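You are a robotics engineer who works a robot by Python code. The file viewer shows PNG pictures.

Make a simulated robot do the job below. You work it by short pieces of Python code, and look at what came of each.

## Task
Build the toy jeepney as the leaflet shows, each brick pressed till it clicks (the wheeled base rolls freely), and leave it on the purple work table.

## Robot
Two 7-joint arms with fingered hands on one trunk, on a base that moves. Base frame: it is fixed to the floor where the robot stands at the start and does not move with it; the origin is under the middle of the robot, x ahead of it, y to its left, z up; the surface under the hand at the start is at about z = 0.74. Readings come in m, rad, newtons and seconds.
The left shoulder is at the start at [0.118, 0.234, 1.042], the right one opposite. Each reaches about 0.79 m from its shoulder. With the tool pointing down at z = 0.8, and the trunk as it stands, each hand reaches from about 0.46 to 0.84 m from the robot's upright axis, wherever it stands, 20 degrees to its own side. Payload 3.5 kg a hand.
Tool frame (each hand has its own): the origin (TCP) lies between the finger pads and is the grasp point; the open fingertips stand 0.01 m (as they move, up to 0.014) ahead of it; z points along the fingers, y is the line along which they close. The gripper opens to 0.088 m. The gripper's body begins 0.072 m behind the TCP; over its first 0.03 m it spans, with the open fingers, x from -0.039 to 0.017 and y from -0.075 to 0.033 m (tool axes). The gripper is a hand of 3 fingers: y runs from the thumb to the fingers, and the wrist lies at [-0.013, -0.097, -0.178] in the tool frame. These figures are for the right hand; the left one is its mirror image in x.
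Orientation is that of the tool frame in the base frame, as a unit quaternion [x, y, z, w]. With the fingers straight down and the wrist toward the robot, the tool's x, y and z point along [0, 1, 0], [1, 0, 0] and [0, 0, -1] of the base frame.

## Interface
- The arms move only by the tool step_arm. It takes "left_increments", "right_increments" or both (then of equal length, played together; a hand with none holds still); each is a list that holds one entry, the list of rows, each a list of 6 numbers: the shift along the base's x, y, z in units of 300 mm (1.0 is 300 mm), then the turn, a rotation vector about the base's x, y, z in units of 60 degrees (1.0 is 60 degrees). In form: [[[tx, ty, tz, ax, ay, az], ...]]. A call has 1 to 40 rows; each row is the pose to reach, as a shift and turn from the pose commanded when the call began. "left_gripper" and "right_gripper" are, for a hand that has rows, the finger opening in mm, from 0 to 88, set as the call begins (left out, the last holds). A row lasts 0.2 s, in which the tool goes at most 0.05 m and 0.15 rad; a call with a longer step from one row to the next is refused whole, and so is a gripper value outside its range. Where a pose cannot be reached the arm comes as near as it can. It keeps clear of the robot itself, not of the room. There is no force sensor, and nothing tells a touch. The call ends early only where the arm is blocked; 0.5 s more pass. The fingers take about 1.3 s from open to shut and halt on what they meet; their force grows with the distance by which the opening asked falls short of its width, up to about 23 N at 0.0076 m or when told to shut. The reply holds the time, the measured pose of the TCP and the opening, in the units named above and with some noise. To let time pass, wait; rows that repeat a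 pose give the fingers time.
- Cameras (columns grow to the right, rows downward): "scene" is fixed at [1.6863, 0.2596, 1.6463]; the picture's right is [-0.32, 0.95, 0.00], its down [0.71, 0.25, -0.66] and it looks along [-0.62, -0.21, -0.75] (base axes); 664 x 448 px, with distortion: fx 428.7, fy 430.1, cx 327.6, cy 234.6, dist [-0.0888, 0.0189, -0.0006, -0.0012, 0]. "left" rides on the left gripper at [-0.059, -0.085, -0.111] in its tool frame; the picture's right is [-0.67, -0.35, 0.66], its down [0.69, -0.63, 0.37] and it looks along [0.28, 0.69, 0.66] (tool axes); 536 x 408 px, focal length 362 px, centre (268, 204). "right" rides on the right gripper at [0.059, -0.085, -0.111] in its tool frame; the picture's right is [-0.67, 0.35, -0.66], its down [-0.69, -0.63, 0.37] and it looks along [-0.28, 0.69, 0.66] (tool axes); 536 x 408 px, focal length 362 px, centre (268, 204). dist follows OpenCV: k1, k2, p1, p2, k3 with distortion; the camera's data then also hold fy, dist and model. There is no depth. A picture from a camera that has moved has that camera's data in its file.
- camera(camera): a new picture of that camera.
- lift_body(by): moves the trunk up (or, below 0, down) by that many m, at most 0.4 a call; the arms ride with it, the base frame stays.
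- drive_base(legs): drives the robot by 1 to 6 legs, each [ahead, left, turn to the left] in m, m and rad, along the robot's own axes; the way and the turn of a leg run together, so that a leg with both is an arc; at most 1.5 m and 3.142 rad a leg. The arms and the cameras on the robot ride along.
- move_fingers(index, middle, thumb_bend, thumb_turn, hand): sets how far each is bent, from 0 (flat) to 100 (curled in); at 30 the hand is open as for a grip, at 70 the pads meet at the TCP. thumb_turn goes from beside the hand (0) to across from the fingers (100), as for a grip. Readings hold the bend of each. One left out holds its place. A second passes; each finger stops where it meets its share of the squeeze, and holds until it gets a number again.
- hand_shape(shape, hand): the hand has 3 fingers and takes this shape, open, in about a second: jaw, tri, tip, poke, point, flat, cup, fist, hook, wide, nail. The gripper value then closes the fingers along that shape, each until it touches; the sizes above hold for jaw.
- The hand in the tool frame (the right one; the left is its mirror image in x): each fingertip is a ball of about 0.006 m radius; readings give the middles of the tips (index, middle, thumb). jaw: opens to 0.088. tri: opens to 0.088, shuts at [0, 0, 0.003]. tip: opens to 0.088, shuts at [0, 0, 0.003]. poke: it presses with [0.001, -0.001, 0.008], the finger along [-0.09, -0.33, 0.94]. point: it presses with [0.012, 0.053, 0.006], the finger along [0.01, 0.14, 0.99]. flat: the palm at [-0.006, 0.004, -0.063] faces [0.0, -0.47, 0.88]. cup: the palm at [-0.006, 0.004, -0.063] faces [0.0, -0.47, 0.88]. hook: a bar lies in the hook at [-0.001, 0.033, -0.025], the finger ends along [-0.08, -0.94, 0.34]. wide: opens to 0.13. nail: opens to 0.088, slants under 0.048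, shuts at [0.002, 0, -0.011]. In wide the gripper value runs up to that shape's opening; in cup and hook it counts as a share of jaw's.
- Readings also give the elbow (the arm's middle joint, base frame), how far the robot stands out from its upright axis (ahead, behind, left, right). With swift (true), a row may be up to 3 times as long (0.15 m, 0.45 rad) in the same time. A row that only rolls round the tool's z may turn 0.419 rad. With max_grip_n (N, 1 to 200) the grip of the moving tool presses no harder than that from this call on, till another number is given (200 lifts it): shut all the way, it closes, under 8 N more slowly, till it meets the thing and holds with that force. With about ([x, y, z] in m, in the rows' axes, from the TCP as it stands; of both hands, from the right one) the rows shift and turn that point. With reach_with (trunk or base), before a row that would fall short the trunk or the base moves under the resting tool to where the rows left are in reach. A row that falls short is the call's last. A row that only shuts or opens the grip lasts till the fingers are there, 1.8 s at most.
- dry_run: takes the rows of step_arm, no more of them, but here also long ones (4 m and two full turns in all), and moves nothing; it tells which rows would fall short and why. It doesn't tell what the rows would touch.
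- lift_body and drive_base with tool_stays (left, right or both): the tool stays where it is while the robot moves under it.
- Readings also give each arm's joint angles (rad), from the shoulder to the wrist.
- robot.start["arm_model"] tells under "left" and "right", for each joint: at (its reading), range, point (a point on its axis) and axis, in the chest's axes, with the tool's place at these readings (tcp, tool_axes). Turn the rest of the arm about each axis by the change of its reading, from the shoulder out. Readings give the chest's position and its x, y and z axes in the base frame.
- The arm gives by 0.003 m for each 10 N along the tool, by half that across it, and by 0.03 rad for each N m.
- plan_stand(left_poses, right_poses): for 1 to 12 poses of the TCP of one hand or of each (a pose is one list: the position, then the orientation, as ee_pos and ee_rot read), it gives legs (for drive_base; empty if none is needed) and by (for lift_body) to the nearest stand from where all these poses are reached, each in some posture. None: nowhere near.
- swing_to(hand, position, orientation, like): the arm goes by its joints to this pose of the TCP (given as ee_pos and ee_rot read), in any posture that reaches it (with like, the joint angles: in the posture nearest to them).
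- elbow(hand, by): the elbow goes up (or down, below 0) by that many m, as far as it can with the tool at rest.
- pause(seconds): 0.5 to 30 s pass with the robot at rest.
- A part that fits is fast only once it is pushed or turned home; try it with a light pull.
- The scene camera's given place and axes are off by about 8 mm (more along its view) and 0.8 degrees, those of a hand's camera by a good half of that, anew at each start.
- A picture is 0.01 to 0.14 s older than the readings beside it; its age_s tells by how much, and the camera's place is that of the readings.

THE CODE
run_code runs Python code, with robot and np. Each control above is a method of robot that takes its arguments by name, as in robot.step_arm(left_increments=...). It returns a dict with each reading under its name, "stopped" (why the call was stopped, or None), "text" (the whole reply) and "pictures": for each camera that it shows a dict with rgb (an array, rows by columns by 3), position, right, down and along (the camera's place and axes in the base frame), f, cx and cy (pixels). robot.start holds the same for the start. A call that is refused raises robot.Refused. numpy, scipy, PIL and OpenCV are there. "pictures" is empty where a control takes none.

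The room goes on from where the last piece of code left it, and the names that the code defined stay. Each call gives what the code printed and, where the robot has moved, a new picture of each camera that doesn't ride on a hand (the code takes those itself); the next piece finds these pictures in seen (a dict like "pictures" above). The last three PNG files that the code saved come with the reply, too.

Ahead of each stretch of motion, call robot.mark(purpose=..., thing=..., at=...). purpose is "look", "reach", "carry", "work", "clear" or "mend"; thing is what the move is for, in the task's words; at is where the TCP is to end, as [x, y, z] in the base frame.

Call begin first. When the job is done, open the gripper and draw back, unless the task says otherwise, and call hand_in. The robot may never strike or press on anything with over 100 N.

Request:
begin()

```text
The code runs in /workdir/runs/start0.
clock: 0.0
left_ee_pos: [0.5126, 0.2264, 1.031]
left_ee_rot: [0.706, 0.708, -0.001, 0.0]
left_grip_width: 0.0878
left_shape: jaw
left_bend: [30.0, 30.0, 30.0, 97.0]
left_fingertips: [[-0.0052, 0.0486, 0.0019], [0.0085, 0.0503, 0.0031], [0.0004, -0.05, 0.0009]]
left_joint angles: [1.62, 1.412, -0.698, 2.115, 2.061, -2.011, 1.735]
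left_elbow: [0.2894, 0.4748, 1.1026]
right_ee_pos: [0.5241, -0.2012, 1.031]
right_ee_rot: [0.707, 0.707, 0.0, 0.0]
right_grip_width: 0.0874
right_shape: jaw
right_bend: [30.0, 30.0, 30.0, 97.0]
right_fingertips: [[0.0047, 0.0484, 0.0022], [-0.0092, 0.0503, 0.0033], [0.0002, -0.0498, 0.0008]]
right_joint angles: [1.923, 1.419, -1.079, 2.091, -2.279, 1.817, -2.569]
right_elbow: [0.2911, -0.4599, 1.1448]
trunk travel left (down, up): [-0.125, 0.33]
robot x, y, heading: [-0.0036, 0.0004, -0.0]
stands out: [0.587, 0.237, 0.544, 0.523]
chest position: [0.0591, -0.0001, 1.039]
chest axes: [[0.9584, 0.0, -0.2854], [0.0, 1.0, -0.0001], [0.2854, 0.0001, 0.9584]]
at 0 s; pictures: scene
```

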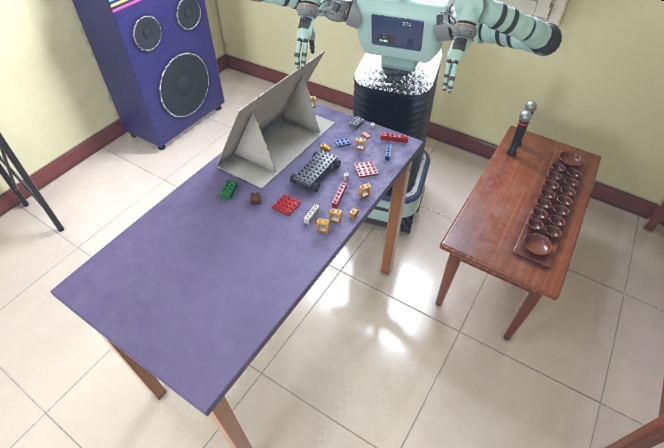

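```python
from PIL import Image
import json
print(robot.start.keys())
print(robot.start['text'] if 'text' in robot.start else '')
def save(p,name,scale=1):
    im=Image.fromarray(p['rgb'])
    if scale!=1: im=im.resize((int(im.width*scale),int(im.height*scale)),Image.LANCZOS)
    im.save(name)
P={}
for c in ['scene','left','right']:
    r=robot.camera(camera=c)
    p=r['pictures'][c]; P[c]=p
    print(c,{k:v for k,v in p.items() if k!='rgb'})
    save(p,c+'0.png',2)
print(robot.start['arm_model'])
```

```text
dict_keys(['stopped', 'text', 'clock', 'left_ee_pos', 'left_ee_rot', 'left_grip_width', 'left_shape', 'left_bend', 'left_fingertips', 'left_joint angles', 'left_elbow', 'right_ee_pos', 'right_ee_rot', 'right_grip_width', 'right_shape', 'right_bend', 'right_fingertips', 'right_joint angles', 'right_elbow', 'trunk travel left (down, up)', 'robot x, y, heading', 'stands out', 'chest position', 'chest axes', 'pictures', 'arm_model'])
clock: 0.0
left_ee_pos: [0.5126, 0.2264, 1.031]
left_ee_rot: [0.706, 0.708, -0.001, 0.0]
left_grip_width: 0.0878
left_shape: jaw
left_bend: [30.0, 30.0, 30.0, 97.0]
left_fingertips: [[-0.0052, 0.0486, 0.0019], [0.0085, 0.0503, 0.0031], [0.0004, -0.05, 0.0009]]
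left_joint angles: [1.62, 1.412, -0.698, 2.115, 2.061, -2.011, 1.735]
left_elbow: [0.2894, 0.4748, 1.1026]
right_ee_pos: [0.5241, -0.2012, 1.031]
right_ee_rot: [0.707, 0.707, 0.0, 0.0]
right_grip_width: 0.0874
right_shape: jaw
right_bend: [30.0, 30.0, 30.0, 97.0]
right_fingertips: [[0.0047, 0.0484, 0.0022], [-0.0092, 0.0503, 0.0033], [0.0002, -0.0498, 0.0008]]
right_joint angles: [1.923, 1.419, -1.079, 2.091, -2.279, 1.817, -2.569]
right_elbow: [0.2911, -0.4599, 1.1448]
trunk travel left (down, up): [-0.125, 0.33]
robot x, y, heading: [-0.0036, 0.0004, -0.0]
stands out: [0.587, 0.237, 0.544, 0.523]
chest position: [0.0591, -0.0001, 1.039]
chest axes: [[0.9584, 0.0, -0.2854], [0.0, 1.0, -0.0001], [0.2854, 0.0001, 0.9584]]
scene {'position': array([1.6863, 0.2596, 1.6463]), 'right': array([-0.3248,  0.9458,  0.    ]), 'down': array([ 0.7138,  0.2451, -0.656 ]), 'along': array([-0.6205, -0.2131, -0.7547]), 'f': 428.7, 'cx': 327.6, 'cy': 234.6, 'fy': 430.1, 'dist': array([-0.0888,  0.0189, -0.0006, -0.0012,  0.    ]), 'model': 'radial', 'age_s': 0.052}
left {'position': array([0.429 , 0.1675, 1.1411]), 'right': array([-0.3501, -0.6697, -0.6549]), 'down': array([-0.6302,  0.6857, -0.3644]), 'along': array([ 0.6931,  0.2851, -0.6621]), 'f': 361.7, 'cx': 268.0, 'cy': 204.0, 'age_s': 0.027}
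right {'position': array([ 0.437 , -0.1423,  1.1416]), 'right': array([ 0.3494, -0.6701,  0.6548]), 'down': array([-0.6291, -0.6856, -0.366 ]), 'along': array([ 0.6942, -0.2842, -0.6613]), 'f': 361.7, 'cx': 268.0, 'cy': 204.0, 'age_s': 0.053}
{'left': {'at': [1.62001, 1.41267, -0.69848, 2.11621, 2.06211, -2.01062, 1.73556], 'range': [[-1.15192, 2.96706], [-0.40143, 2.56563], [-2.56563, 2.56563], [0.03491, 2.51327], [-2.86234, 2.86234], [-2.86234, 2.86234], [-3.00197, 3.00197]], 'point': [[0.0355, 0.1729, 0.0003], [0.0553, 0.2341, 0.0204], [0.0951, 0.311, 0.0464], [0.2034, 0.4756, 0.1265], [0.2433, 0.4091, 0.183], [0.2879, 0.2392, 0.2663], [0.3322, 0.2392, 0.2338]], 'axis': [[0.0012, -0.9553, -0.2956], [-0.0532, -0.2952, 0.9539], [-0.4405, -0.8504, -0.2877], [0.7205, -0.1437, -0.6784], [-0.2294, 0.8738, -0.4287], [-0.9087, 0.1411, -0.3929], [-0.8062, -0.0004, 0.5916]], 'slides': [False, False, False, False, False, False, False], 'tcp': [0.4318, 0.2266, 0.1239], 'tool_axes': [[-0.0009, 1.0, -0.0004], [0.9577, 0.0009, 0.2879], [0.2879, -0.0001, -0.9577]]}, 'right': {'at': [1.92353, 1.4193, -1.07826, 2.09056, -2.27853, 1.81689, -2.56965], 'range': [[-1.15192, 2.96706], [-0.40143, 2.56563], [-2.56563, 2.56563], [0.03491, 2.51327], [-2.86234, 2.86234], [-2.86234, 2.86234], [-3.00197, 3.00197]], 'point': [[0.0355, -0.1731, 0.0003], [0.0541, -0.2326, 0.026], [0.0909, -0.3062, 0.0631], [0.1936, -0.4613, 0.1665], [0.2395, -0.3904, 0.2119], [0.2977, -0.2139, 0.2691], [0.342, -0.2139, 0.2366]], 'axis': [[-0.0012, -0.9554, 0.2954], [0.3491, -0.2773, -0.8951], [0.4078, -0.8151, 0.4115], [-0.7066, 0.0037, 0.7076], [0.2993, 0.9077, 0.2941], [0.1257, 0.728, -0.674], [0.8063, 0.0002, -0.5915]], 'slides': [False, False, False, False, False, False, False], 'tcp': [0.4416, -0.2012, 0.1267],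 'tool_axes': [[-0.0005, 1.0, -0.0002], [0.9577, 0.0005, 0.2879], [0.2879, -0.0001, -0.9577]]}}
at 0 s; pictures: scene0.png, left0.png, right0.png
```

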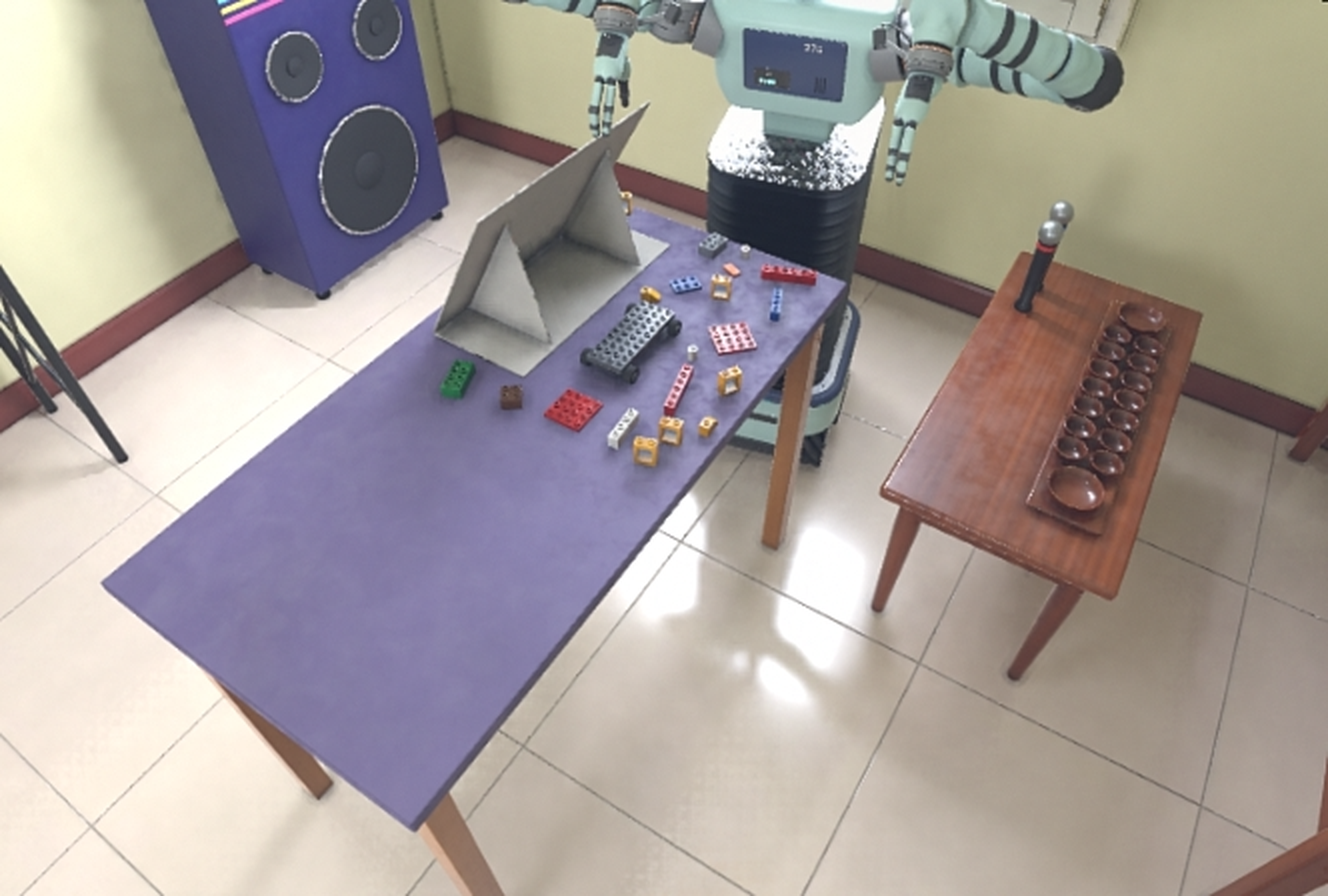

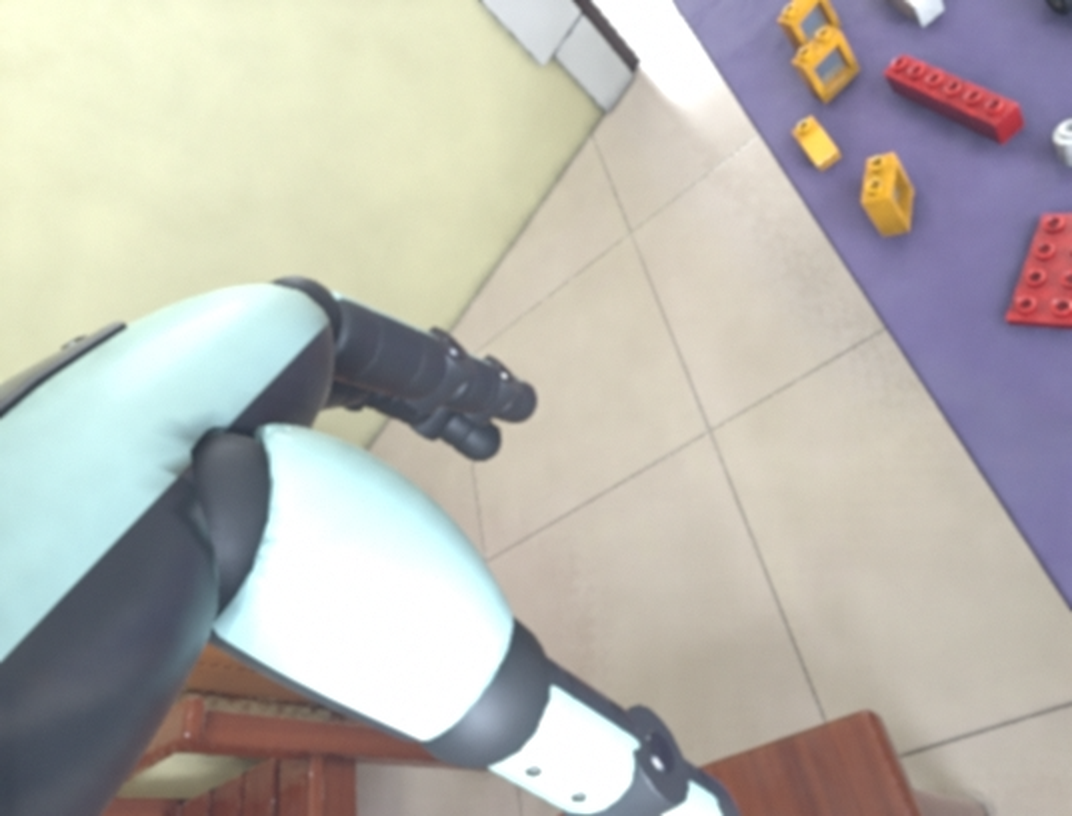

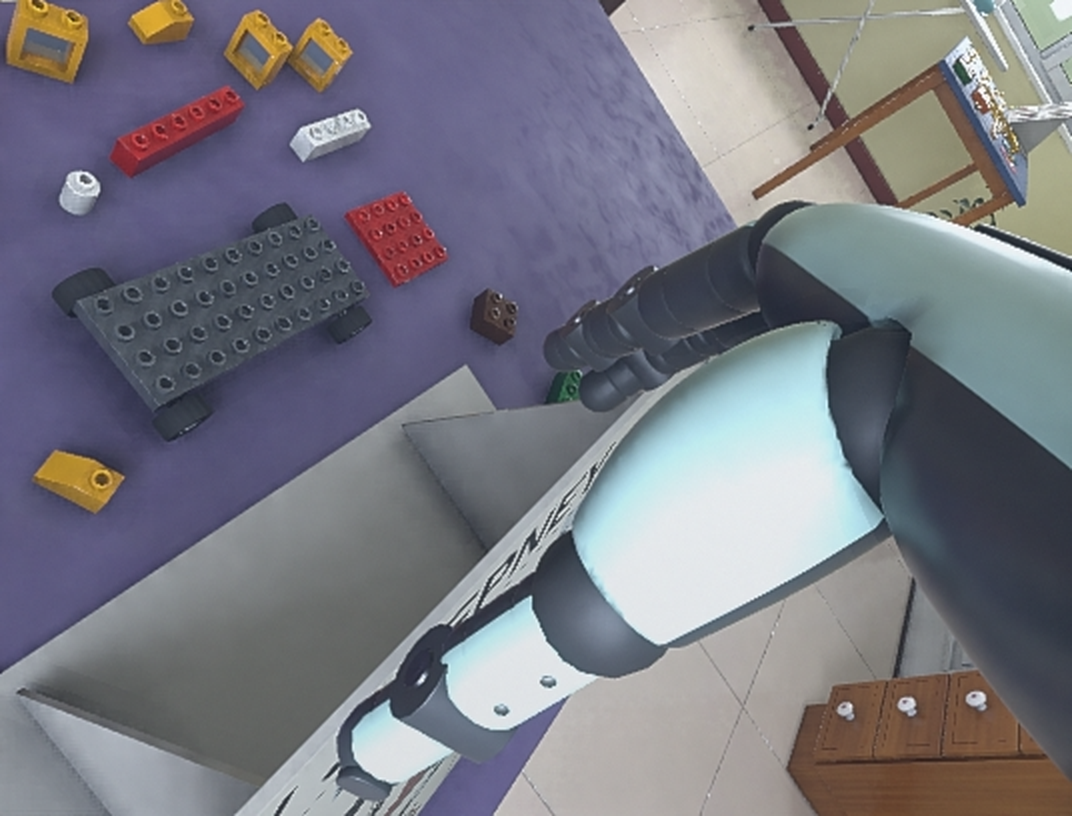

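```python
import cv2
def K(p): return np.array([[p['f'],0,p['cx']],[0,p.get('fy',p['f']),p['cy']],[0,0,1.]])
def Rm(p): return np.array([p['right'],p['down'],p['along']])
def ray(p,u,v):
    if 'dist' in p:
        x,y=cv2.undistortPoints(np.array([[[u,v]]],float),K(p),np.array(p['dist']))[0,0]
    else: x,y=(u-p['cx'])/p['f'],(v-p['cy'])/p['f']
    d=Rm(p).T@np.array([x,y,1.]); return d/np.linalg.norm(d)
def hit(p,u,v,z):
    d=ray(p,u,v); o=np.array(p['position']); return o+d*(z-o[2])/d[2]
def proj(p,X):
    X=np.atleast_2d(np.array(X,float)); c=(X-np.array(p['position']))@Rm(p).T
    if 'dist' in p:
        return cv2.projectPoints(c,np.zeros(3),np.zeros(3),K(p),np.array(p['dist']))[0][:,0]
    return np.c_[p['cx']+p['f']*c[:,0]/c[:,2],p['cy']+p['f']*c[:,1]/c[:,2]]
def avg(c,n=6):
    ps=[robot.camera(camera=c)['pictures'][c] for _ in range(n)]
    p=dict(ps[-1]); p['rgb']=np.mean([q['rgb'].astype(float) for q in ps],0).round().astype(np.uint8)
    for k in ['position','right','down','along']: p[k]=np.mean([q[k] for q in ps],0)
    return p
def crop(p,box,name,s=4):
    im=Image.fromarray(p['rgb']).crop(box); im=im.resize((im.width*s,im.height*s),Image.BICUBIC); im.save(name)
S0=avg('scene',8)
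crop(S0,(200,40,440,250),'s.png',6)
for n,(u,v) in dict(t1=(52,291),t2=(208,413),t3=(423,141),t4=(318,104),e1=(217,166),e2=(262,187),e3=(334,122),base=(316,170),green=(229,190),brown=(255,199),red4=(287,205),win0=(313,103)).items():
    print(n,hit(S0,u,v,0.74).round(3))
```

```text
t1 [ 1.357 -0.61   0.74 ]
t2 [ 1.489 -0.073  0.74 ]
t3 [0.425 0.179 0.74 ]
t4 [ 0.326 -0.246  0.74 ]
e1 [ 0.778 -0.436  0.74 ]
e2 [ 0.823 -0.253  0.74 ]
e3 [ 0.42  -0.151  0.74 ]
base [ 0.693 -0.121  0.74 ]
green [ 0.868 -0.344  0.74 ]
brown [ 0.878 -0.25   0.74 ]
red4 [ 0.87  -0.149  0.74 ]
win0 [ 0.325 -0.267  0.74 ]
at 0 s; pictures: s.png
```

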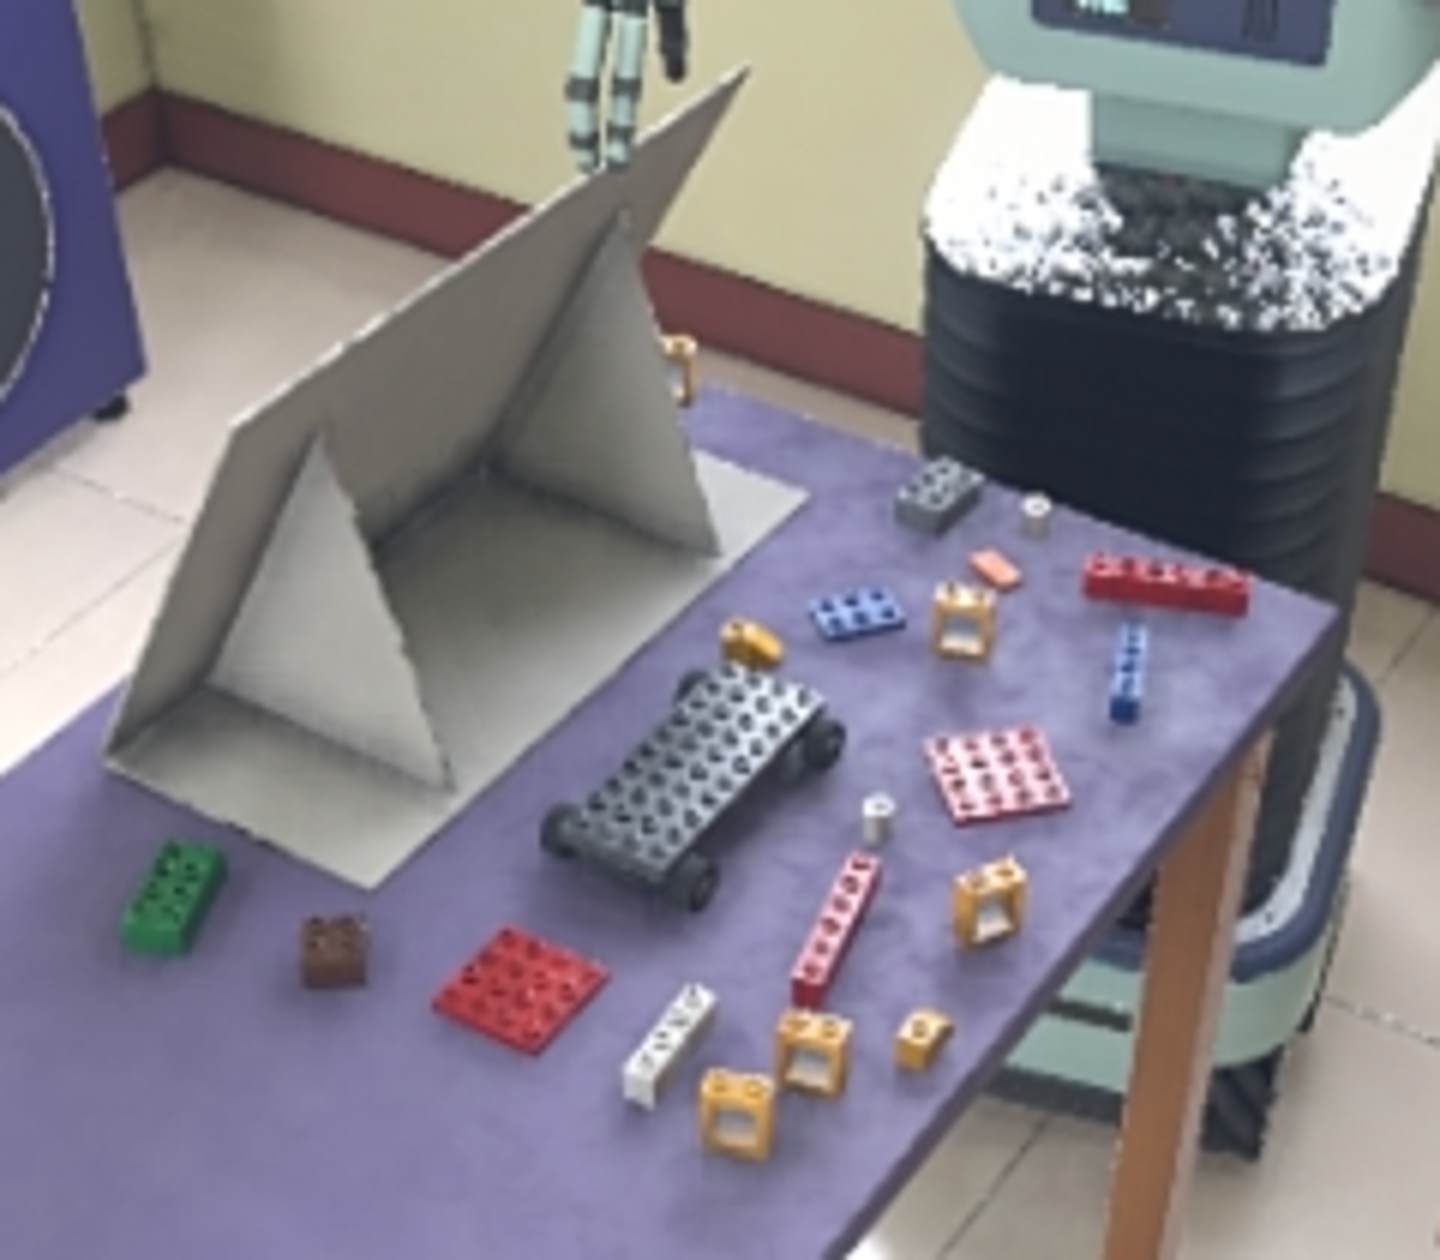

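```python
from scipy.spatial.transform import Rotation as Rot, Slerp
np.set_printoptions(precision=4,suppress=True,linewidth=150)
def sp(x,y): return (200+x/6-0.5,40+y/6-0.5)
e1=hit(S0,*sp(105,765),0.742); e2=hit(S0,*sp(372,888),0.742); e3=hit(S0,*sp(808,493),0.742)
a=(e2-e3); L=np.linalg.norm(a); a/=L; b=np.cross([0,0,1],a)
print(e1,e2,e3,L,a,np.degrees(np.arctan2(a[1],a[0])))
def hitplane(p,u,v,P0,n):
    d=ray(p,u,v); o=np.array(p['position']); return o+d*((P0-o)@n)/(d@n)
tA=hitplane(S0,*sp(232,430),e2,a); tB=hitplane(S0,*sp(748,66),e3,a)
print(tA,tB)
for n,(u,v) in dict(sp1=(161,148),sp2=(222,107),sp3=(128,133),leg=(386,273),leg2=(160,398),st1=(438,305),st2=(507,339)).items(): print(n,hit(S0,u,v,0.0))
R0=avg('right',4); L0=avg('left',4)
print('easel corner from right cam',hit(R0,233,183,0.742))
```

```text
[ 0.7845 -0.4317  0.742 ] [ 0.8271 -0.252   0.742 ] [ 0.4203 -0.1497  0.742 ] 0.41940751500876317 [ 0.9698 -0.2438  0.    ] -14.112715327525692
[ 0.8164 -0.2944  0.9993] [ 0.4101 -0.1901  1.0008]
sp1 [-0.0069 -1.4285  0.    ]
sp2 [-0.5389 -1.2822  0.    ]
sp3 [-0.0759 -1.7347  0.    ]
leg [0.47   0.1343 0.    ]
leg2 [ 1.341  -0.5493  0.    ]
st1 [0.5666 0.3994 0.    ]
st2 [0.6416 0.713  0.    ]
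easel corner from right cam [ 0.8329 -0.2443  0.742 ]
at 0 s; pictures: none, as the robot has not moved
```

```python
from matplotlib.path import Path as MPath
```

```text
Traceback (most recent call last):
  File "code4", line 2, in <module>
    from matplotlib.path import Path as MPath
ModuleNotFoundError: No module named 'matplotlib'
at 0 s; pictures: none, as the robot has not moved
```

```python
from scipy.optimize import minimize
from scipy.ndimage import distance_transform_edt, map_coordinates
st=robot.start
CMD={h:(np.array(st[h+'_ee_pos'],float),Rot.from_quat(st[h+'_ee_rot'])) for h in ['left','right']}
CAM={}
for h,p in (('right',R0),('left',L0)):
    pos,R=CMD[h]
    CAM[h]=(R.inv().apply(p['position']-pos),R.inv().as_matrix()@Rm(p).T)
    print(CAM[h])
def campose(h,pos,R):
    M=R.as_matrix()@CAM[h][1]
    return dict(position=pos+R.apply(CAM[h][0]),right=M[:,0],down=M[:,1],along=M[:,2],f=361.7,cx=268.,cy=204.)
poly=np.array([(335,730),(400,680),(440,630),(540,580),(575,520),(600,440),(545,350),(600,295),(650,265),(760,220),(800,200),(920,210),(1072,265),(1072,816),(380,816)])/2
m=np.zeros((408+400,536+400),np.uint8); m[200:608,200:736]=1
cv2.fillPoly(m,[(poly+200).astype(np.int32)],0)
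SD=distance_transform_edt(m)-distance_transform_edt(1-m)
def sd(uv): return map_coordinates(SD,[uv[:,1]+200,uv[:,0]+200],order=1,mode='nearest')
LB0=e1-a*0.42; LB1=e1; LT0=tB; LT1=tA
def leaf(s,t): return (1-t)*((1-s)*LB0+s*LB1)+t*((1-s)*LT0+s*LT1)
G=np.array([leaf(s,t) for s in np.linspace(0,1,7) for t in np.linspace(0,1,5)])
def Rdown(yaw): return Rot.from_euler('z',yaw,degrees=True)*Rot.from_quat([0.70711,0.70711,0,0])
def cost(x,w=30):
    R=Rot.from_rotvec(x[3:])*Rdown(70); c=campose('right',x[:3],R)
    uv=proj(c,G); s=sd(uv)
    q=proj(c,[leaf(0,0),leaf(1,0),leaf(1,1),leaf(0,1)])
    sides=np.linalg.norm(q-np.roll(q,1,0),axis=1)/np.array([.297,.42,.297,.42])
    return -(sides.min()+sides.mean())/2+0.5*np.sum(np.minimum(s-2,0)**2)+w*np.sum(x[3:]**2)
rng=np.random.default_rng(0)
for w in (20,100):
  res=[]
  for i in range(12):
    x0=np.r_[0.55,-0.6,1.05,0,0,0]+rng.normal(size=6)*[.05,.05,.05,.5,.5,.5]
    r=minimize(cost,x0,args=(w,),method='Powell'); r=minimize(cost,r.x,args=(w,),method='Nelder-Mead',options=dict(maxfev=2500)); res.append((r.fun,r.x))
  res.sort(key=lambda t:t[0])
  for f,x in res[:4]:
    R=Rot.from_rotvec(x[3:])*Rdown(70); print(w,round(f),x,'z',R.apply([0,0,1]),'y',R.apply([0,1,0]),'cam',campose('right',x[:3],R)['position'])
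```

```text
(array([ 0.0589, -0.0871, -0.1106]), array([[-0.6701, -0.6856, -0.2842],
       [ 0.3494, -0.6291,  0.6942],
       [-0.6548,  0.366 ,  0.6613]]))
(array([-0.0588, -0.0839, -0.1099]), array([[-0.6678,  0.688 ,  0.2841],
       [-0.3511, -0.6277,  0.6948],
       [ 0.6563,  0.3643,  0.6607]]))
20 -712 [ 0.7514 -0.531   1.1372  0.2169 -0.2237  0.8433] z [ 0.1093  0.277  -0.9546] y [-0.4909  0.8502  0.1905] cam [ 0.7312 -0.6621  1.2127]
20 -692 [ 0.5301 -0.6428  1.0624  0.2301 -0.6518  0.4522] z [ 0.531   0.344  -0.7744] y [-0.2044  0.9389  0.2769] cam [ 0.4408 -0.7633  1.0904]
20 -691 [ 0.4273 -0.6027  0.9505  0.2942 -0.8572  0.1996] z [ 0.712   0.3333 -0.618 ] y [-0.0532  0.9032  0.4258] cam [ 0.312  -0.7023  0.9429]
20 -689 [ 0.5019 -0.6342  1.0643  0.1847 -0.6704  0.4019] z [ 0.5654  0.2931 -0.7709] y [-0.1504  0.9557  0.2531] cam [ 0.4047 -0.7483  1.0931]
100 -696 [ 0.4479 -0.2873  0.9537 -0.2891 -0.1451 -1.2134] z [-0.0437 -0.296  -0.9542] y [ 0.999  -0.0082 -0.0432] cam [ 0.3655 -0.1976  1.0455]
100 -659 [ 0.6338 -0.5281  1.209   0.0061 -0.4879  0.7661] z [ 0.4214  0.1796 -0.8889] y [-0.4158  0.9094 -0.0133] cam [ 0.576  -0.6493  1.2815]
100 -658 [ 0.6333 -0.5611  1.1789  0.0767 -0.4854  0.7179] z [ 0.4006  0.2309 -0.8867] y [-0.3876  0.9196  0.0643] cam [ 0.5738 -0.6854  1.2444]
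100 -651 [ 0.6623 -0.5709  1.1804  0.1065 -0.3061  0.667 ] z [ 0.2449  0.1945 -0.9498] y [-0.3315  0.9374  0.1065] cam [ 0.6104 -0.6911  1.2589]
at 0 s; pictures: none, as the robot has not moved
```

```python
from scipy.interpolate import PchipInterpolator, CubicSpline
def plan(h,wps,v=0.04,w=0.13,ease=True,n=None,vend=None):
    """smooth path through waypoints [(pos,R)], returns list of poses"""
    p0,R0_=CMD[h]
    ps=[p0]+[np.array(p,float) for p,_ in wps]; Rs=[R0_]
    for _,R in wps: Rs.append(Rs[-1] if R is None else R)
    d=[max(np.linalg.norm(ps[i+1]-ps[i])/v,(Rs[i+1]*Rs[i].inv()).magnitude()/w,1e-3) for i in range(len(wps))]
    t=np.r_[0,np.cumsum(d)]
    fp=PchipInterpolator(t,np.array(ps)); fr=Slerp(t,Rot.concatenate(Rs))
    tt=np.linspace(0,t[-1],600); P_=fp(tt); R_=fr(tt)
    ds=np.maximum(np.linalg.norm(np.diff(P_,axis=0),axis=1)/v,(R_[1:]*R_[:-1].inv()).magnitude()/w)+1e-9
    s=np.r_[0,np.cumsum(ds)]; T=s[-1]
    N=n or max(1,int(np.ceil(T+(1.2 if ease and T>1.0 else 0))))
    if ease and N>=3:
        wts=np.ones(N); wts[0]=0.5; wts[-1]=0.35
        if N>=6: wts[-2]=0.75
    else: wts=np.ones(N)
    sk=np.cumsum(wts)/wts.sum()*T
    tk=np.clip(np.interp(sk,s,tt),0,t[-1])
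    return [(fp(k),fr(k)) for k in tk]
def rows(h,poses):
    p0,R0_=CMD[h]
    return [[*map(float,(p-p0)/0.3),*map(float,(R*R0_.inv()).as_rotvec()/(np.pi/3))] for p,R in poses]
LAST={}
def meas(h,r=None):
    r=r or LAST['r']; return np.array(r[h+'_ee_pos']),Rot.from_quat(r[h+'_ee_rot'])
def run(poses,grip=None,quiet=False,**kw):
    """poses: dict hand->list"""
    N=max(len(v) for v in poses.values()); a={}
    for h,ps in poses.items():
        ps=list(ps)+[ps[-1]]*(N-len(ps)); a[h+'_increments']=[rows(h,ps)]
        if grip and grip.get(h) is not None: a[h+'_gripper']=float(grip[h])
    r=robot.step_arm(**a,**kw); LAST['r']=r
    for h,ps in poses.items():
        CMD[h]=(np.array(ps[-1][0]),ps[-1][1]); p,R=meas(h,r)
        if not quiet: print(h,'at',p,'err mm',((p-CMD[h][0])*1000).round(1),'deg',np.degrees((R*CMD[h][1].inv()).as_rotvec()).round(2),'w',r[h+'_grip_width'],'rows',N,'t',r['clock'])
    if r['stopped']: print('STOPPED',r['stopped']); print(r['text'])
    return r
def go(h,wps,g=None,v=0.04,w=0.13,ease=True,n=None,hold=0,**kw):
    ps=plan(h,wps,v,w,ease,n); ps+= [ps[-1]]*hold
    return run({h:ps},{h:g},**kw)
def dry(h,wps,v=0.045,w=0.14):
    ps=plan(h,wps,v,w,False)
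    if len(ps)>40: ps=plan(h,wps,v,w,False,40)
    r=robot.dry_run(**{h+'_increments':[rows(h,ps)]}); print(len(ps),r['text'])
    return r
RA=Rot.from_rotvec([0.2301,-0.6518,0.4522])*Rdown(70); pA=np.array([0.53,-0.643,1.062])
RB=Rot.from_rotvec([0.2169,-0.2237,0.8433])*Rdown(70); pB=np.array([0.7514,-0.531,1.1372])
dry('right',[([0.53,-0.30,1.08],Rdown(25)),(pA,RA)])
dry('right',[([0.56,-0.30,1.09],Rdown(25)),(pB,RB)])
```

```text
14 right hand would fall short: row 3, 4, 5, 6, 7, 8, 9, 10, 11, 12, 13, 14 (row 3: joint 7 at its end (1 is at the shoulder); short by 0.03 m and 0.122 rad; no clear posture reaches the last pose from here; it does with the base 0.0 m ahead and -0.2 to the left; with reach_with the robot looks for a place from which the rows are in reach)
right fingertips at the last pose, as now bent (base frame): [[0.515, -0.596, 1.072], [0.526, -0.595, 1.08], [0.538, -0.69, 1.048]]
15 right hand would fall short: row 2, 3, 4, 5, 6, 7, 8, 9, 10, 11, 12, 13, 14, 15 (row 2: joint 7 at its end (1 is at the shoulder); short by 0.006 m and 0.017 rad; no clear posture reaches the last pose from here; it does with the base 0.318 m ahead and -0.318 to the left; with reach_with the robot looks for a place from which the rows are in reach)
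right fingertips at the last pose, as now bent (base frame): [[0.721, -0.491, 1.144], [0.733, -0.484, 1.147], [0.774, -0.573, 1.128]]
at 0 s; pictures: scene
```

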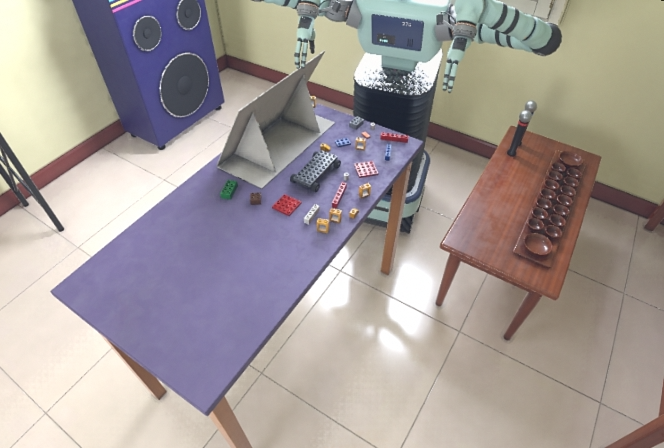

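```python
from scipy.optimize import least_squares
AM=robot.start['arm_model']
def rod(a,t):
    Kx=np.array([[0,-a[2],a[1]],[a[2],0,-a[0]],[-a[1],a[0],0]]); return np.eye(3)+np.sin(t)*Kx+(1-np.cos(t))*Kx@Kx
for h in AM:
    for k in ['at','range','point','axis','tcp','tool_axes']: AM[h][k]=np.array(AM[h][k],float)
    AM[h]['axis']/=np.linalg.norm(AM[h]['axis'],axis=1)[:,None]
CH=(np.array(st['chest position']),np.array(st['chest axes']).T)
def fk(h,q,ch=None,full=False):
    ch=ch or CH; m=AM[h]; R=ch[1].copy(); t=ch[0].copy(); pts=[];axs=[]
    for i in range(7):
        pts.append(R@m['point'][i]+t); axs.append(R@m['axis'][i])
        Ri=rod(m['axis'][i],q[i]-m['at'][i]); t=t+R@(m['point'][i]-Ri@m['point'][i]); R=R@Ri
    p=R@m['tcp']+t; Rt=R@m['tool_axes'].T
    return (p,Rt,np.array(pts),np.array(axs)) if full else (p,Rt)
def ik(h,p,R,q0,ch=None,it=60,marg=0.03):
    q=np.array(q0,float); lo,hi=AM[h]['range'].T; Rt=R.as_matrix()
    for _ in range(it):
        pc,Rc,pts,axs=fk(h,q,ch,True)
        e=np.r_[p-pc,0.3*cv2.Rodrigues(Rt@Rc.T)[0].ravel()]
        if np.linalg.norm(e)<2e-4: break
        J=np.vstack([np.cross(axs,pc-pts).T,0.3*axs.T])
        for _2 in range(3):
            dq=J.T@np.linalg.solve(J@J.T+2e-4*np.eye(6),e)
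            bad=((q<=lo+marg+1e-6)&(dq<0))|((q>=hi-marg-1e-6)&(dq>0))
            if not bad.any(): break
            J[:,bad]=0
        q=np.clip(q+dq*min(1,0.5/max(1e-9,np.abs(dq).max())),lo+marg,hi-marg)
    return q,np.linalg.norm(e)
def ikall(h,p,R,ch=None,n=20):
    lo,hi=AM[h]['range'].T; out=[]
    for i in range(n):
        q,e=ik(h,p,R,rng.uniform(lo,hi),ch)
        if e<1e-3: out.append(q)
    return out
for h in AM:
    p,R,pts,axs=fk(h,AM[h]['at'],full=True); print(h,p); print(pts); print(axs)
for nm,(p,R) in dict(A=(pA,RA),B=(pB,RB),C=(np.array([0.4273,-0.6027,0.9505]),Rot.from_rotvec([0.2942,-0.8572,0.1996])*Rdown(70))).items():
    s=ikall('right',p,R); print(nm,len(s)); 
    for q in s[:5]: print(q.round(2))
```

```text
left [0.5083 0.2265 1.0345]
[[0.0932 0.1728 1.0291]
 [0.1179 0.234  1.0427]
 [0.1635 0.3109 1.0563]
 [0.2901 0.4755 1.1021]
 [0.3445 0.409  1.1449]
 [0.411  0.2391 1.212 ]
 [0.4442 0.2391 1.1682]]
[[-0.0832 -0.9553 -0.2836]
 [ 0.2213 -0.2951  0.9295]
 [-0.5043 -0.8504 -0.1499]
 [ 0.4969 -0.1438 -0.8558]
 [-0.3422  0.8738 -0.3455]
 [-0.983   0.1411 -0.1172]
 [-0.6038 -0.0003  0.7971]]
right [ 0.5185 -0.2013  1.0344]
[[ 0.0932 -0.1732  1.0292]
 [ 0.1184 -0.2327  1.0485]
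 [ 0.1642 -0.3063  1.0736]
 [ 0.2922 -0.4614  1.1434]
 [ 0.3491 -0.3905  1.1738]
 [ 0.4212 -0.214   1.212 ]
 [ 0.4544 -0.214   1.1682]]
[[ 0.0832 -0.9553  0.2835]
 [ 0.0791 -0.2774 -0.9575]
 [ 0.5083 -0.8151  0.2781]
 [-0.4753  0.0038  0.8798]
 [ 0.3708  0.9077  0.1964]
 [-0.0719  0.7279 -0.6819]
 [ 0.6039  0.0001 -0.797 ]]
A 0
B 0
C 12
[ 0.13  1.41  0.54  0.87 -1.37  2.22  0.16]
[ 0.07  1.48  0.44  0.86 -2.83 -2.16 -1.5 ]
[ 1.41  1.9  -1.9   0.9  -0.33  2.19 -0.37]
[-0.02  1.56  0.31  0.86 -0.97  2.11  0.07]
[-1.06  2.1   0.16  0.76 -0.04  2.37 -0.59]
at 0 s; pictures: none, as the robot has not moved
```

```python
nL=np.cross(LB1-LB0,LT0-LB0); nL/=np.linalg.norm(nL); print(nL)
q0r=AM['right']['at']; lo,hi=AM['right']['range'].T
def costq(q,w):
    pen=1e4*np.sum(np.maximum(lo+0.12-q,0)**2+np.maximum(q-hi+0.12,0)**2)
    p,R=fk('right',q); c=campose('right',p,Rot.from_matrix(R))
    dz=(G-c['position'])@c['along']
    if dz.min()<0.05: return 1e6-1e5*dz.min()+pen
    uv=proj(c,G); s=sd(uv)
    qq=proj(c,[leaf(0,0),leaf(1,0),leaf(1,1),leaf(0,1)])
    sides=np.linalg.norm(qq-np.roll(qq,1,0),axis=1)/np.array([.297,.42,.297,.42])
    dn=(p-LB0)@nL; dc=(c['position']-leaf(.5,.5)); cs=dc@nL/np.linalg.norm(dc)
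    pen+=1e5*max(0.1-dn,0)**2+1e4*max(0.8-cs,0)**2+1e5*max(0.85-p[2],0)**2
    return -(sides.min()+sides.mean())/2+0.5*np.sum(np.minimum(s-2,0)**2)+w*np.sum((q-q0r)**2)+pen
res=[]
import time; t0=time.time()
seeds=[]
for i in range(40):
    p=np.array([0.45,-0.55,1.0])+rng.normal(size=3)*0.06
    R=Rot.from_rotvec(rng.normal(size=3)*0.35+[0.2,-0.6,0.2])*Rdown(60)
    q,e=ik('right',p,R,q0r+rng.normal(size=7)*0.7)
    seeds.append((costq(q,8),q))
seeds.sort(key=lambda t:t[0])
for _,q in seeds[:10]:
    r=minimize(costq,q,args=(8,),method='Nelder-Mead',options=dict(maxfev=2000,adaptive=True,initial_simplex=np.vstack([q,q+0.2*np.eye(7)]))); res.append((r.fun,r.x))
res.sort(key=lambda t:t[0])
for f,q in res:
    p,R=fk('right',q); print(round(f),round(costq(q,0)),q.round(2),p.round(3),'z',R[:,2].round(2),'y',R[:,1].round(2))
print(time.time()-t0)
```

```text
[-0.2134 -0.8488  0.4837]
-613 -719 [ 1.66  2.33 -1.98  1.61 -2.45 -1.52 -2.46] [ 0.384 -0.536  0.947] z [ 0.82  0.19 -0.53] y [0.   0.94 0.33]
-610 -719 [ 1.67  2.27 -2.05  1.54 -2.36 -1.6  -2.46] [ 0.389 -0.541  0.937] z [ 0.82  0.22 -0.52] y [-0.02  0.93  0.37]
-592 -713 [ 0.79  2.3  -1.45  1.56 -1.99 -1.73 -2.58] [ 0.386 -0.546  0.966] z [ 0.81  0.18 -0.56] y [-0.    0.95  0.3 ]
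-584 -696 [ 1.57  2.45 -1.56  1.6  -2.6  -1.67 -2.24] [ 0.368 -0.533  1.05 ] z [ 0.84  0.16 -0.52] y [-0.14  0.99  0.08]
-583 -691 [ 1.43  2.45 -1.32  1.6  -2.74 -1.56 -2.  ] [ 0.385 -0.531  1.078] z [ 0.76  0.03 -0.64] y [-0.    1.    0.04]
-564 -694 [ 1.21  2.17 -1.12  1.17 -2.61 -1.88 -1.78] [ 0.427 -0.57   1.076] z [ 0.68  0.11 -0.72] y [-0.03  0.99  0.12]
-557 -693 [ 1.07  2.15 -0.9   1.14 -2.67 -1.9  -1.68] [ 0.437 -0.562  1.096] z [ 0.66  0.08 -0.75] y [-0.03  1.    0.07]
-491 -637 [ 0.54  2.38 -1.45  1.55 -1.82 -1.79 -1.25] [ 0.327 -0.552  0.972] z [ 0.25  0.56 -0.79] y [0.85 0.25 0.46]
-489 -682 [ 2.85  1.73 -2.16  0.79 -2.74 -2.55 -1.54] [ 0.468 -0.535  1.185] z [ 0.75  0.16 -0.64] y [-0.44  0.84 -0.3 ]
-395 -614 [-0.42  1.67  0.03  0.81 -2.16 -2.1  -0.66] [ 0.337 -0.618  0.905] z [ 0.17  0.72 -0.68] y [0.83 0.26 0.49]
16.402127027511597
at 0 s; pictures: none, as the robot has not moved
```

```python
res=[]; seeds=[]
for i in range(150):
    p=np.array([0.42,-0.55,1.0])+rng.normal(size=3)*0.06
    R=Rot.from_rotvec(rng.normal(size=3)*0.3+[0.2,-0.6,0.2])*Rdown(60)
    q,e=ik('right',p,R,q0r+np.array([0,0,0,-0.6,1.2,0,1.5])+rng.normal(size=7)*0.5,it=25)
    if q[5]<0: continue
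    for q7 in np.arange(-2.8,1.5,0.4):
        q2=q.copy(); q2[6]=q7; seeds.append((costq(q2,8),q2))
seeds.sort(key=lambda t:t[0])
for _,q in seeds[:14]:
    r=minimize(costq,q,args=(8,),method='Nelder-Mead',options=dict(maxfev=2000,adaptive=True,initial_simplex=np.vstack([q,q+0.2*np.eye(7)]))); res.append((r.fun,r.x))
res.sort(key=lambda t:t[0])
for f,q in res:
    p,R,pts,_=fk('right',q,full=True); print(round(f),round(costq(q,0)),q.round(2),p.round(3),'z',R[:,2].round(2),'y',R[:,1].round(2),'elb',pts[3].round(2))
```

```text
-624 -712 [ 1.55  1.86 -2.34  1.05 -0.13  2.3  -0.79] [ 0.408 -0.577  0.909] z [ 0.8   0.4  -0.45] y [-0.14  0.85  0.5 ] elb [ 0.16 -0.53  1.1 ]
-624 -694 [ 1.43  1.84 -1.45  0.57 -1.06  2.71 -0.65] [ 0.428 -0.611  1.052] z [ 0.74  0.35 -0.57] y [-0.27  0.94  0.23] elb [ 0.18 -0.52  1.11]
-623 -714 [ 1.22  2.13 -1.7   1.32 -0.16  1.85 -0.35] [ 0.403 -0.569  0.958] z [ 0.78  0.26 -0.57] y [-0.05  0.93  0.36] elb [ 0.1  -0.52  1.15]
-622 -711 [ 1.9   2.42 -2.08  1.6  -0.37  1.64 -0.29] [ 0.366 -0.534  0.964] z [ 0.88  0.23 -0.42] y [-0.12  0.95  0.27] elb [ 0.01 -0.51  1.11]
-621 -699 [ 1.64  2.06 -1.22  1.02 -1.06  2.21 -0.02] [ 0.424 -0.564  1.12 ] z [ 0.74  0.21 -0.64] y [-0.23  0.97  0.05] elb [ 0.12 -0.52  1.14]
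-620 -694 [ 0.98  1.8  -0.81  0.53 -1.24  2.74 -0.61] [ 0.429 -0.612  1.051] z [ 0.74  0.36 -0.57] y [-0.27  0.93  0.23] elb [ 0.18 -0.53  1.1 ]
-619 -712 [ 1.78  1.88 -2.31  0.9  -0.32  2.23 -0.47] [ 0.427 -0.596  0.95 ] z [ 0.73  0.36 -0.58] y [-0.1   0.9   0.42] elb [ 0.16 -0.53  1.11]
-614 -707 [ 1.76  2.28 -1.81  1.4  -0.5   1.7   0.01] [ 0.397 -0.564  1.001] z [ 0.77  0.19 -0.61] y [-0.03  0.97  0.25] elb [ 0.05 -0.52  1.13]
-610 -692 [ 0.66  1.68 -0.75  0.48 -1.01  2.75 -0.7 ] [ 0.422 -0.621  0.977] z [ 0.76  0.42 -0.5 ] y [-0.24  0.89  0.39] elb [ 0.18 -0.53  1.05]
-609 -691 [ 0.81  1.77 -0.72  0.54 -1.1   2.62 -0.48] [ 0.431 -0.617  1.026] z [ 0.73  0.35 -0.59] y [-0.21  0.93  0.29] elb [ 0.18 -0.53  1.09]
-482 -642 [ 0.8   2.26 -1.6   1.47  0.12  1.78  0.84] [ 0.334 -0.557  0.951] z [ 0.26  0.62 -0.74] y [0.83 0.25 0.5 ] elb [ 0.09 -0.5   1.19]
-481 -638 [ 0.95  2.23 -1.72  1.44  0.07  1.78  0.85] [ 0.332 -0.562  0.94 ] z [ 0.27  0.63 -0.73] y [0.83 0.24 0.51] elb [ 0.08 -0.5   1.17]
-481 -641 [ 1.29  2.28 -1.87  1.45 -0.07  1.68  1.02] [ 0.334 -0.559  0.949] z [ 0.26  0.62 -0.74] y [0.83 0.25 0.5 ] elb [ 0.06 -0.51  1.16]
-467 -620 [ 1.6   2.03 -2.38  1.11 -0.08  2.06  0.75] [ 0.333 -0.594  0.909] z [ 0.26  0.7  -0.66] y [0.8  0.23 0.55] elb [ 0.11 -0.53  1.12]
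at 0 s; pictures: none, as the robot has not moved
```

```python
def qpath(h,qa,qb,bump=None,v=0.04,w=0.13):
    ss=np.linspace(0,1,200); F=[fk(h,qa+(qb-qa)*s) for s in ss]
    off=CMD[h][0]-F[0][0]
    wps=[(F[i][0]+off+(np.array(bump)*np.sin(np.pi*ss[i]) if bump is not None else 0),Rot.from_matrix(F[i][1])) for i in range(9,200,10)]
    return wps
qL=np.array([1.70,2.17,-1.5,1.2,-0.78,1.96,0.0])
r=minimize(lambda q:costq(q,2)+2e4*(fk('right',q)[0][2]-1.07)**2,qL,method='Nelder-Mead',options=dict(maxfev=3000,adaptive=True,initial_simplex=np.vstack([qL,qL+0.1*np.eye(7)]))); qL=r.x; print(qL,costq(qL,0))
wps=qpath('right',q0r,qL)
for p,R in wps[::2]: print(p,R.apply([0,0,1]).round(2))
pL,RL=wps[-1]
_=dry('right',wps)
_=dry('right',[([0.50,-0.30,1.075],Slerp([0,1],Rot.concatenate([CMD['right'][1],RL]))(0.25)),(pL,RL)])
```

```text
[ 1.683   2.2027 -1.5016  1.199  -0.7607  1.9722  0.0045] -688.352018651758
[ 0.5234 -0.2153  1.0244] [-0.07  0.11 -0.99]
[ 0.5217 -0.2462  1.0144] [-0.14  0.37 -0.92]
[ 0.5203 -0.278   1.0096] [-0.09  0.59 -0.8 ]
[ 0.5186 -0.3123  1.0088] [ 0.06  0.74 -0.67]
[ 0.5152 -0.3498  1.0107] [ 0.27  0.78 -0.56]
[ 0.5083 -0.3903  1.0149] [ 0.48  0.73 -0.5 ]
[ 0.4964 -0.4326  1.0214] [ 0.64  0.6  -0.47]
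[ 0.4787 -0.4751  1.0307] [ 0.74  0.45 -0.49]
[ 0.455  -0.5165  1.0435] [ 0.78  0.31 -0.54]
[ 0.4256 -0.5555  1.0606] [ 0.77  0.21 -0.6 ]
33 right hand would fall short: row 24, 25, 26, 27, 28, 29, 30, 31, 32, 33 (row 24: joint 7 at its end (1 is at the shoulder); short by 0.008 m and 3.229 rad; another posture of the arm reaches the last pose; with reach_with the robot looks for a place from which the rows are in reach)
right fingertips at the last pose, as now bent (base frame): [[0.398, -0.525, 1.073], [0.408, -0.524, 1.084], [0.414, -0.623, 1.065]]
14 right hand would fall short: row 4, 5, 6, 7, 8, 9, 10, 11, 12, 13, 14 (row 4: joint 7 at its end (1 is at the shoulder); short by 0.026 m and 0.122 rad; another posture of the arm reaches the last pose; with reach_with the robot looks for a place from which the rows are in reach)
right fingertips at the last pose, as now bent (base frame): [[0.398, -0.525, 1.073], [0.408, -0.524, 1.084], [0.414, -0.623, 1.065]]
at 0 s; pictures: scene
```

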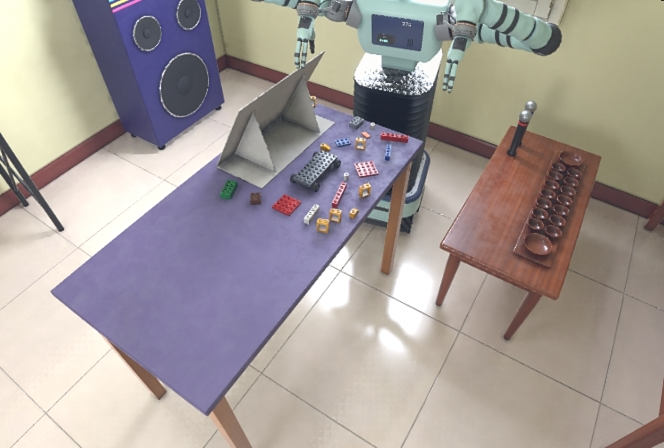

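```python
def pathrot(h,qa,qb):
    Rs=Rot.from_matrix([fk(h,qa+(qb-qa)*s)[1] for s in np.linspace(0,1,20)]); return (Rs[1:]*Rs[:-1].inv()).magnitude().sum()
res=[]; seeds=[]
for i in range(6000):
    q=np.array([rng.uniform(0.5,2.8),rng.uniform(1.6,2.45),rng.uniform(-2.4,-0.3),rng.uniform(0.5,2.0),rng.uniform(-2.7,0.5),rng.uniform(0.3,2.7),rng.uniform(-2.85,-2.0)])
    seeds.append((costq(q,8),q))
seeds.sort(key=lambda t:t[0])
for _,q in seeds[:10]:
    r=minimize(lambda q:costq(q,8)+1e3*max(q[6]+2,0)**2+1e3*max(-q[5],0)**2,q,method='Nelder-Mead',options=dict(maxfev=2500,adaptive=True,initial_simplex=np.vstack([q,q+0.2*np.eye(7)]))); res.append((r.fun,r.x))
res.sort(key=lambda t:t[0])
for f,q in res+[(0,np.array([1.57,2.45,-1.56,1.6,-2.6,-1.67,-2.24])),(0,np.array([1.66,2.33,-1.98,1.61,-2.45,-1.52,-2.46]))]:
    p,R,pts,_=fk('right',q,full=True); print(round(f),round(costq(q,0)),q.round(2),p.round(3),'z',R[:,2].round(2),'y',R[:,1].round(2),'rot',round(pathrot('right',q0r,q),2))
```

```text
-664 -687 [ 2.12  2.31 -1.67  1.36 -1.29  2.02 -2.89] [ 0.361 -0.536  1.077] z [ 0.12  0.96 -0.26] y [ 0.6  -0.28 -0.75] rot 1.75
-659 -679 [ 1.86  2.16 -1.38  1.24 -1.34  2.13 -2.88] [ 0.388 -0.529  1.113] z [ 0.09  0.95 -0.31] y [ 0.56 -0.31 -0.77] rot 1.7
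-652 -671 [ 2.32  1.97 -1.55  1.12 -1.79  2.42 -2.88] [ 0.423 -0.508  1.151] z [ 0.05  0.92 -0.4 ] y [ 0.5  -0.37 -0.79] rot 1.64
-646 -658 [ 2.21  2.12 -1.34  1.45 -1.72  2.26 -2.58] [ 0.396 -0.474  1.157] z [ 0.12  0.88 -0.47] y [ 0.5  -0.46 -0.73] rot 1.58
-646 -689 [ 1.37  2.36 -1.58  1.29 -0.57  2.12 -1.99] [ 0.347 -0.569  1.092] z [0.77 0.61 0.2 ] y [-0.16  0.48 -0.86] rot 3.14
-632 -653 [ 1.78  2.15 -1.28  1.14 -1.42  2.35 -2.88] [ 0.372 -0.532  1.14 ] z [ 0.11  0.97 -0.21] y [ 0.46 -0.24 -0.86] rot 1.86
-612 -654 [ 2.5   2.43 -2.14  1.03 -1.32  2.44 -2.05] [ 0.32  -0.612  1.023] z [0.74 0.61 0.29] y [-0.1   0.53 -0.84] rot 3.14
-605 -642 [ 1.97  2.1  -1.86  0.75 -1.37  2.73 -2.27] [ 0.355 -0.626  1.086] z [0.75 0.65 0.09] y [-0.26  0.43 -0.86] rot 3.11
-585 -601 [ 2.13  2.41 -1.17  1.7  -1.51  2.24 -2.29] [ 0.31  -0.448  1.174] z [ 0.27  0.9  -0.33] y [ 0.41 -0.42 -0.81] rot 1.8
-577 -636 [ 1.24  2.45 -2.13  1.69 -0.15  2.02 -2.6 ] [ 0.263 -0.54   0.982] z [0.8  0.4  0.45] y [ 0.1   0.65 -0.75] rot 3.55
0 -630 [ 1.57  2.45 -1.56  1.6  -2.6  -1.67 -2.24] [ 0.369 -0.531  1.05 ] z [ 0.84  0.16 -0.52] y [-0.14  0.99  0.08] rot 2.32
0 -704 [ 1.66  2.33 -1.98  1.61 -2.45 -1.52 -2.46] [ 0.384 -0.535  0.946] z [ 0.82  0.19 -0.54] y [-0.    0.94  0.33] rot 1.85
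at 0 s; pictures: none, as the robot has not moved
```

```python
qL=res[0][1].copy(); qL[6]=-2.80
pL,RL=fk('right',qL); RL=Rot.from_matrix(RL); print(pL,costq(qL,0))
sl=Slerp([0,1],Rot.concatenate([CMD['right'][1],RL]))
wps=[([0.495,-0.27,1.075],sl(0.22)),([0.43,-0.41,1.09],sl(0.62)),(pL,RL)]
_=dry('right',wps)
print(proj(campose('right',pL,RL),[leaf(0,0),leaf(1,0),leaf(1,1),leaf(0,1)]),campose('right',pL,RL)['position'])
```

```text
[ 0.3633 -0.5372  1.0778] -427.0190798092864
13 every row is in reach
right fingertips at the last pose, as now bent (base frame): [[0.392, -0.549, 1.043], [0.381, -0.548, 1.034], [0.334, -0.522, 1.118]]
[[276.9148 283.6826]
 [204.9194  32.6405]
 [-17.77    16.29  ]
 [ 45.7572 364.5499]] [ 0.3455 -0.6196  1.205 ]
at 0 s; pictures: scene
```

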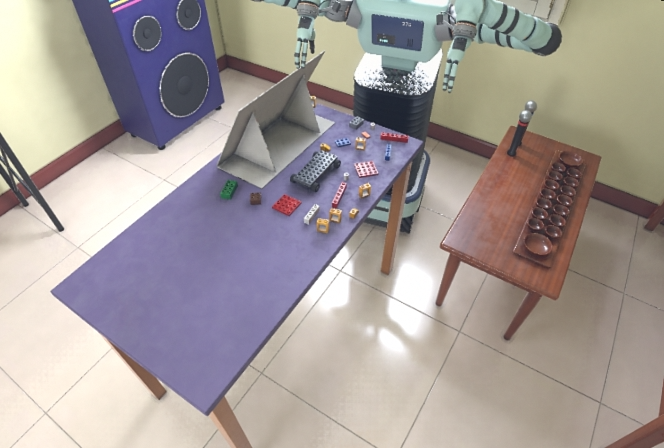

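```python
qL=res[0][1].copy(); qL[6]=-2.87
pL,RL=fk('right',qL); RL=Rot.from_matrix(RL)
sl=Slerp([0,1],Rot.concatenate([CMD['right'][1],RL]))
wps=[([0.495,-0.27,1.075],sl(0.22)),([0.43,-0.41,1.09],sl(0.62)),(pL,RL)]
d=dry('right',wps)
if 'every row' in d['text']:
    robot.mark(purpose='look',thing='leaflet',at=[float(x) for x in pL])
    r=go('right',wps)
    print(r['right_joint angles'],r['chest position'])
    LF=avg('right',10); save(LF,'lf.png',2)
    def rect(p,P00,ex,ey,W,H,s,name=None,interp=cv2.INTER_CUBIC):
        # picture of the plane P00+ex*x+ey*y, s px per m
        xs,ys=np.meshgrid(np.arange(int(W*s))/s,np.arange(int(H*s))/s)
        X=P00+xs.reshape(-1,1)*ex+ys.reshape(-1,1)*ey
        uv=proj(p,X).astype(np.float32).reshape(xs.shape+(2,))
        im=cv2.remap(p['rgb'],uv[...,0],uv[...,1],interp)
        if name: Image.fromarray(im).save(name)
        return im
    ex=(LT1-LT0)/np.linalg.norm(LT1-LT0); ey=np.cross(ex,nL); ey*=-np.sign(ey[2])
    rect(LF,LT0-0.02*ex-0.02*ey,ex,ey,0.46,0.34,3200,'lfr.png')
```

```text
12 every row is in reach
right fingertips at the last pose, as now bent (base frame): [[0.392, -0.548, 1.043], [0.382, -0.548, 1.034], [0.329, -0.522, 1.116]]
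right at [ 0.3605 -0.537   1.0767] err mm [-0.8 -0.5 -0.3] deg [ 0.11 -0.2  -0.08] w 0.0878 rows 14 t 3.3
[1.607, 2.323, -1.443, 1.368, -0.958, 1.89, -2.976] [0.0572, -0.0001, 1.0384]
at 3 s; pictures: scene, lf.png, lfr.png
```

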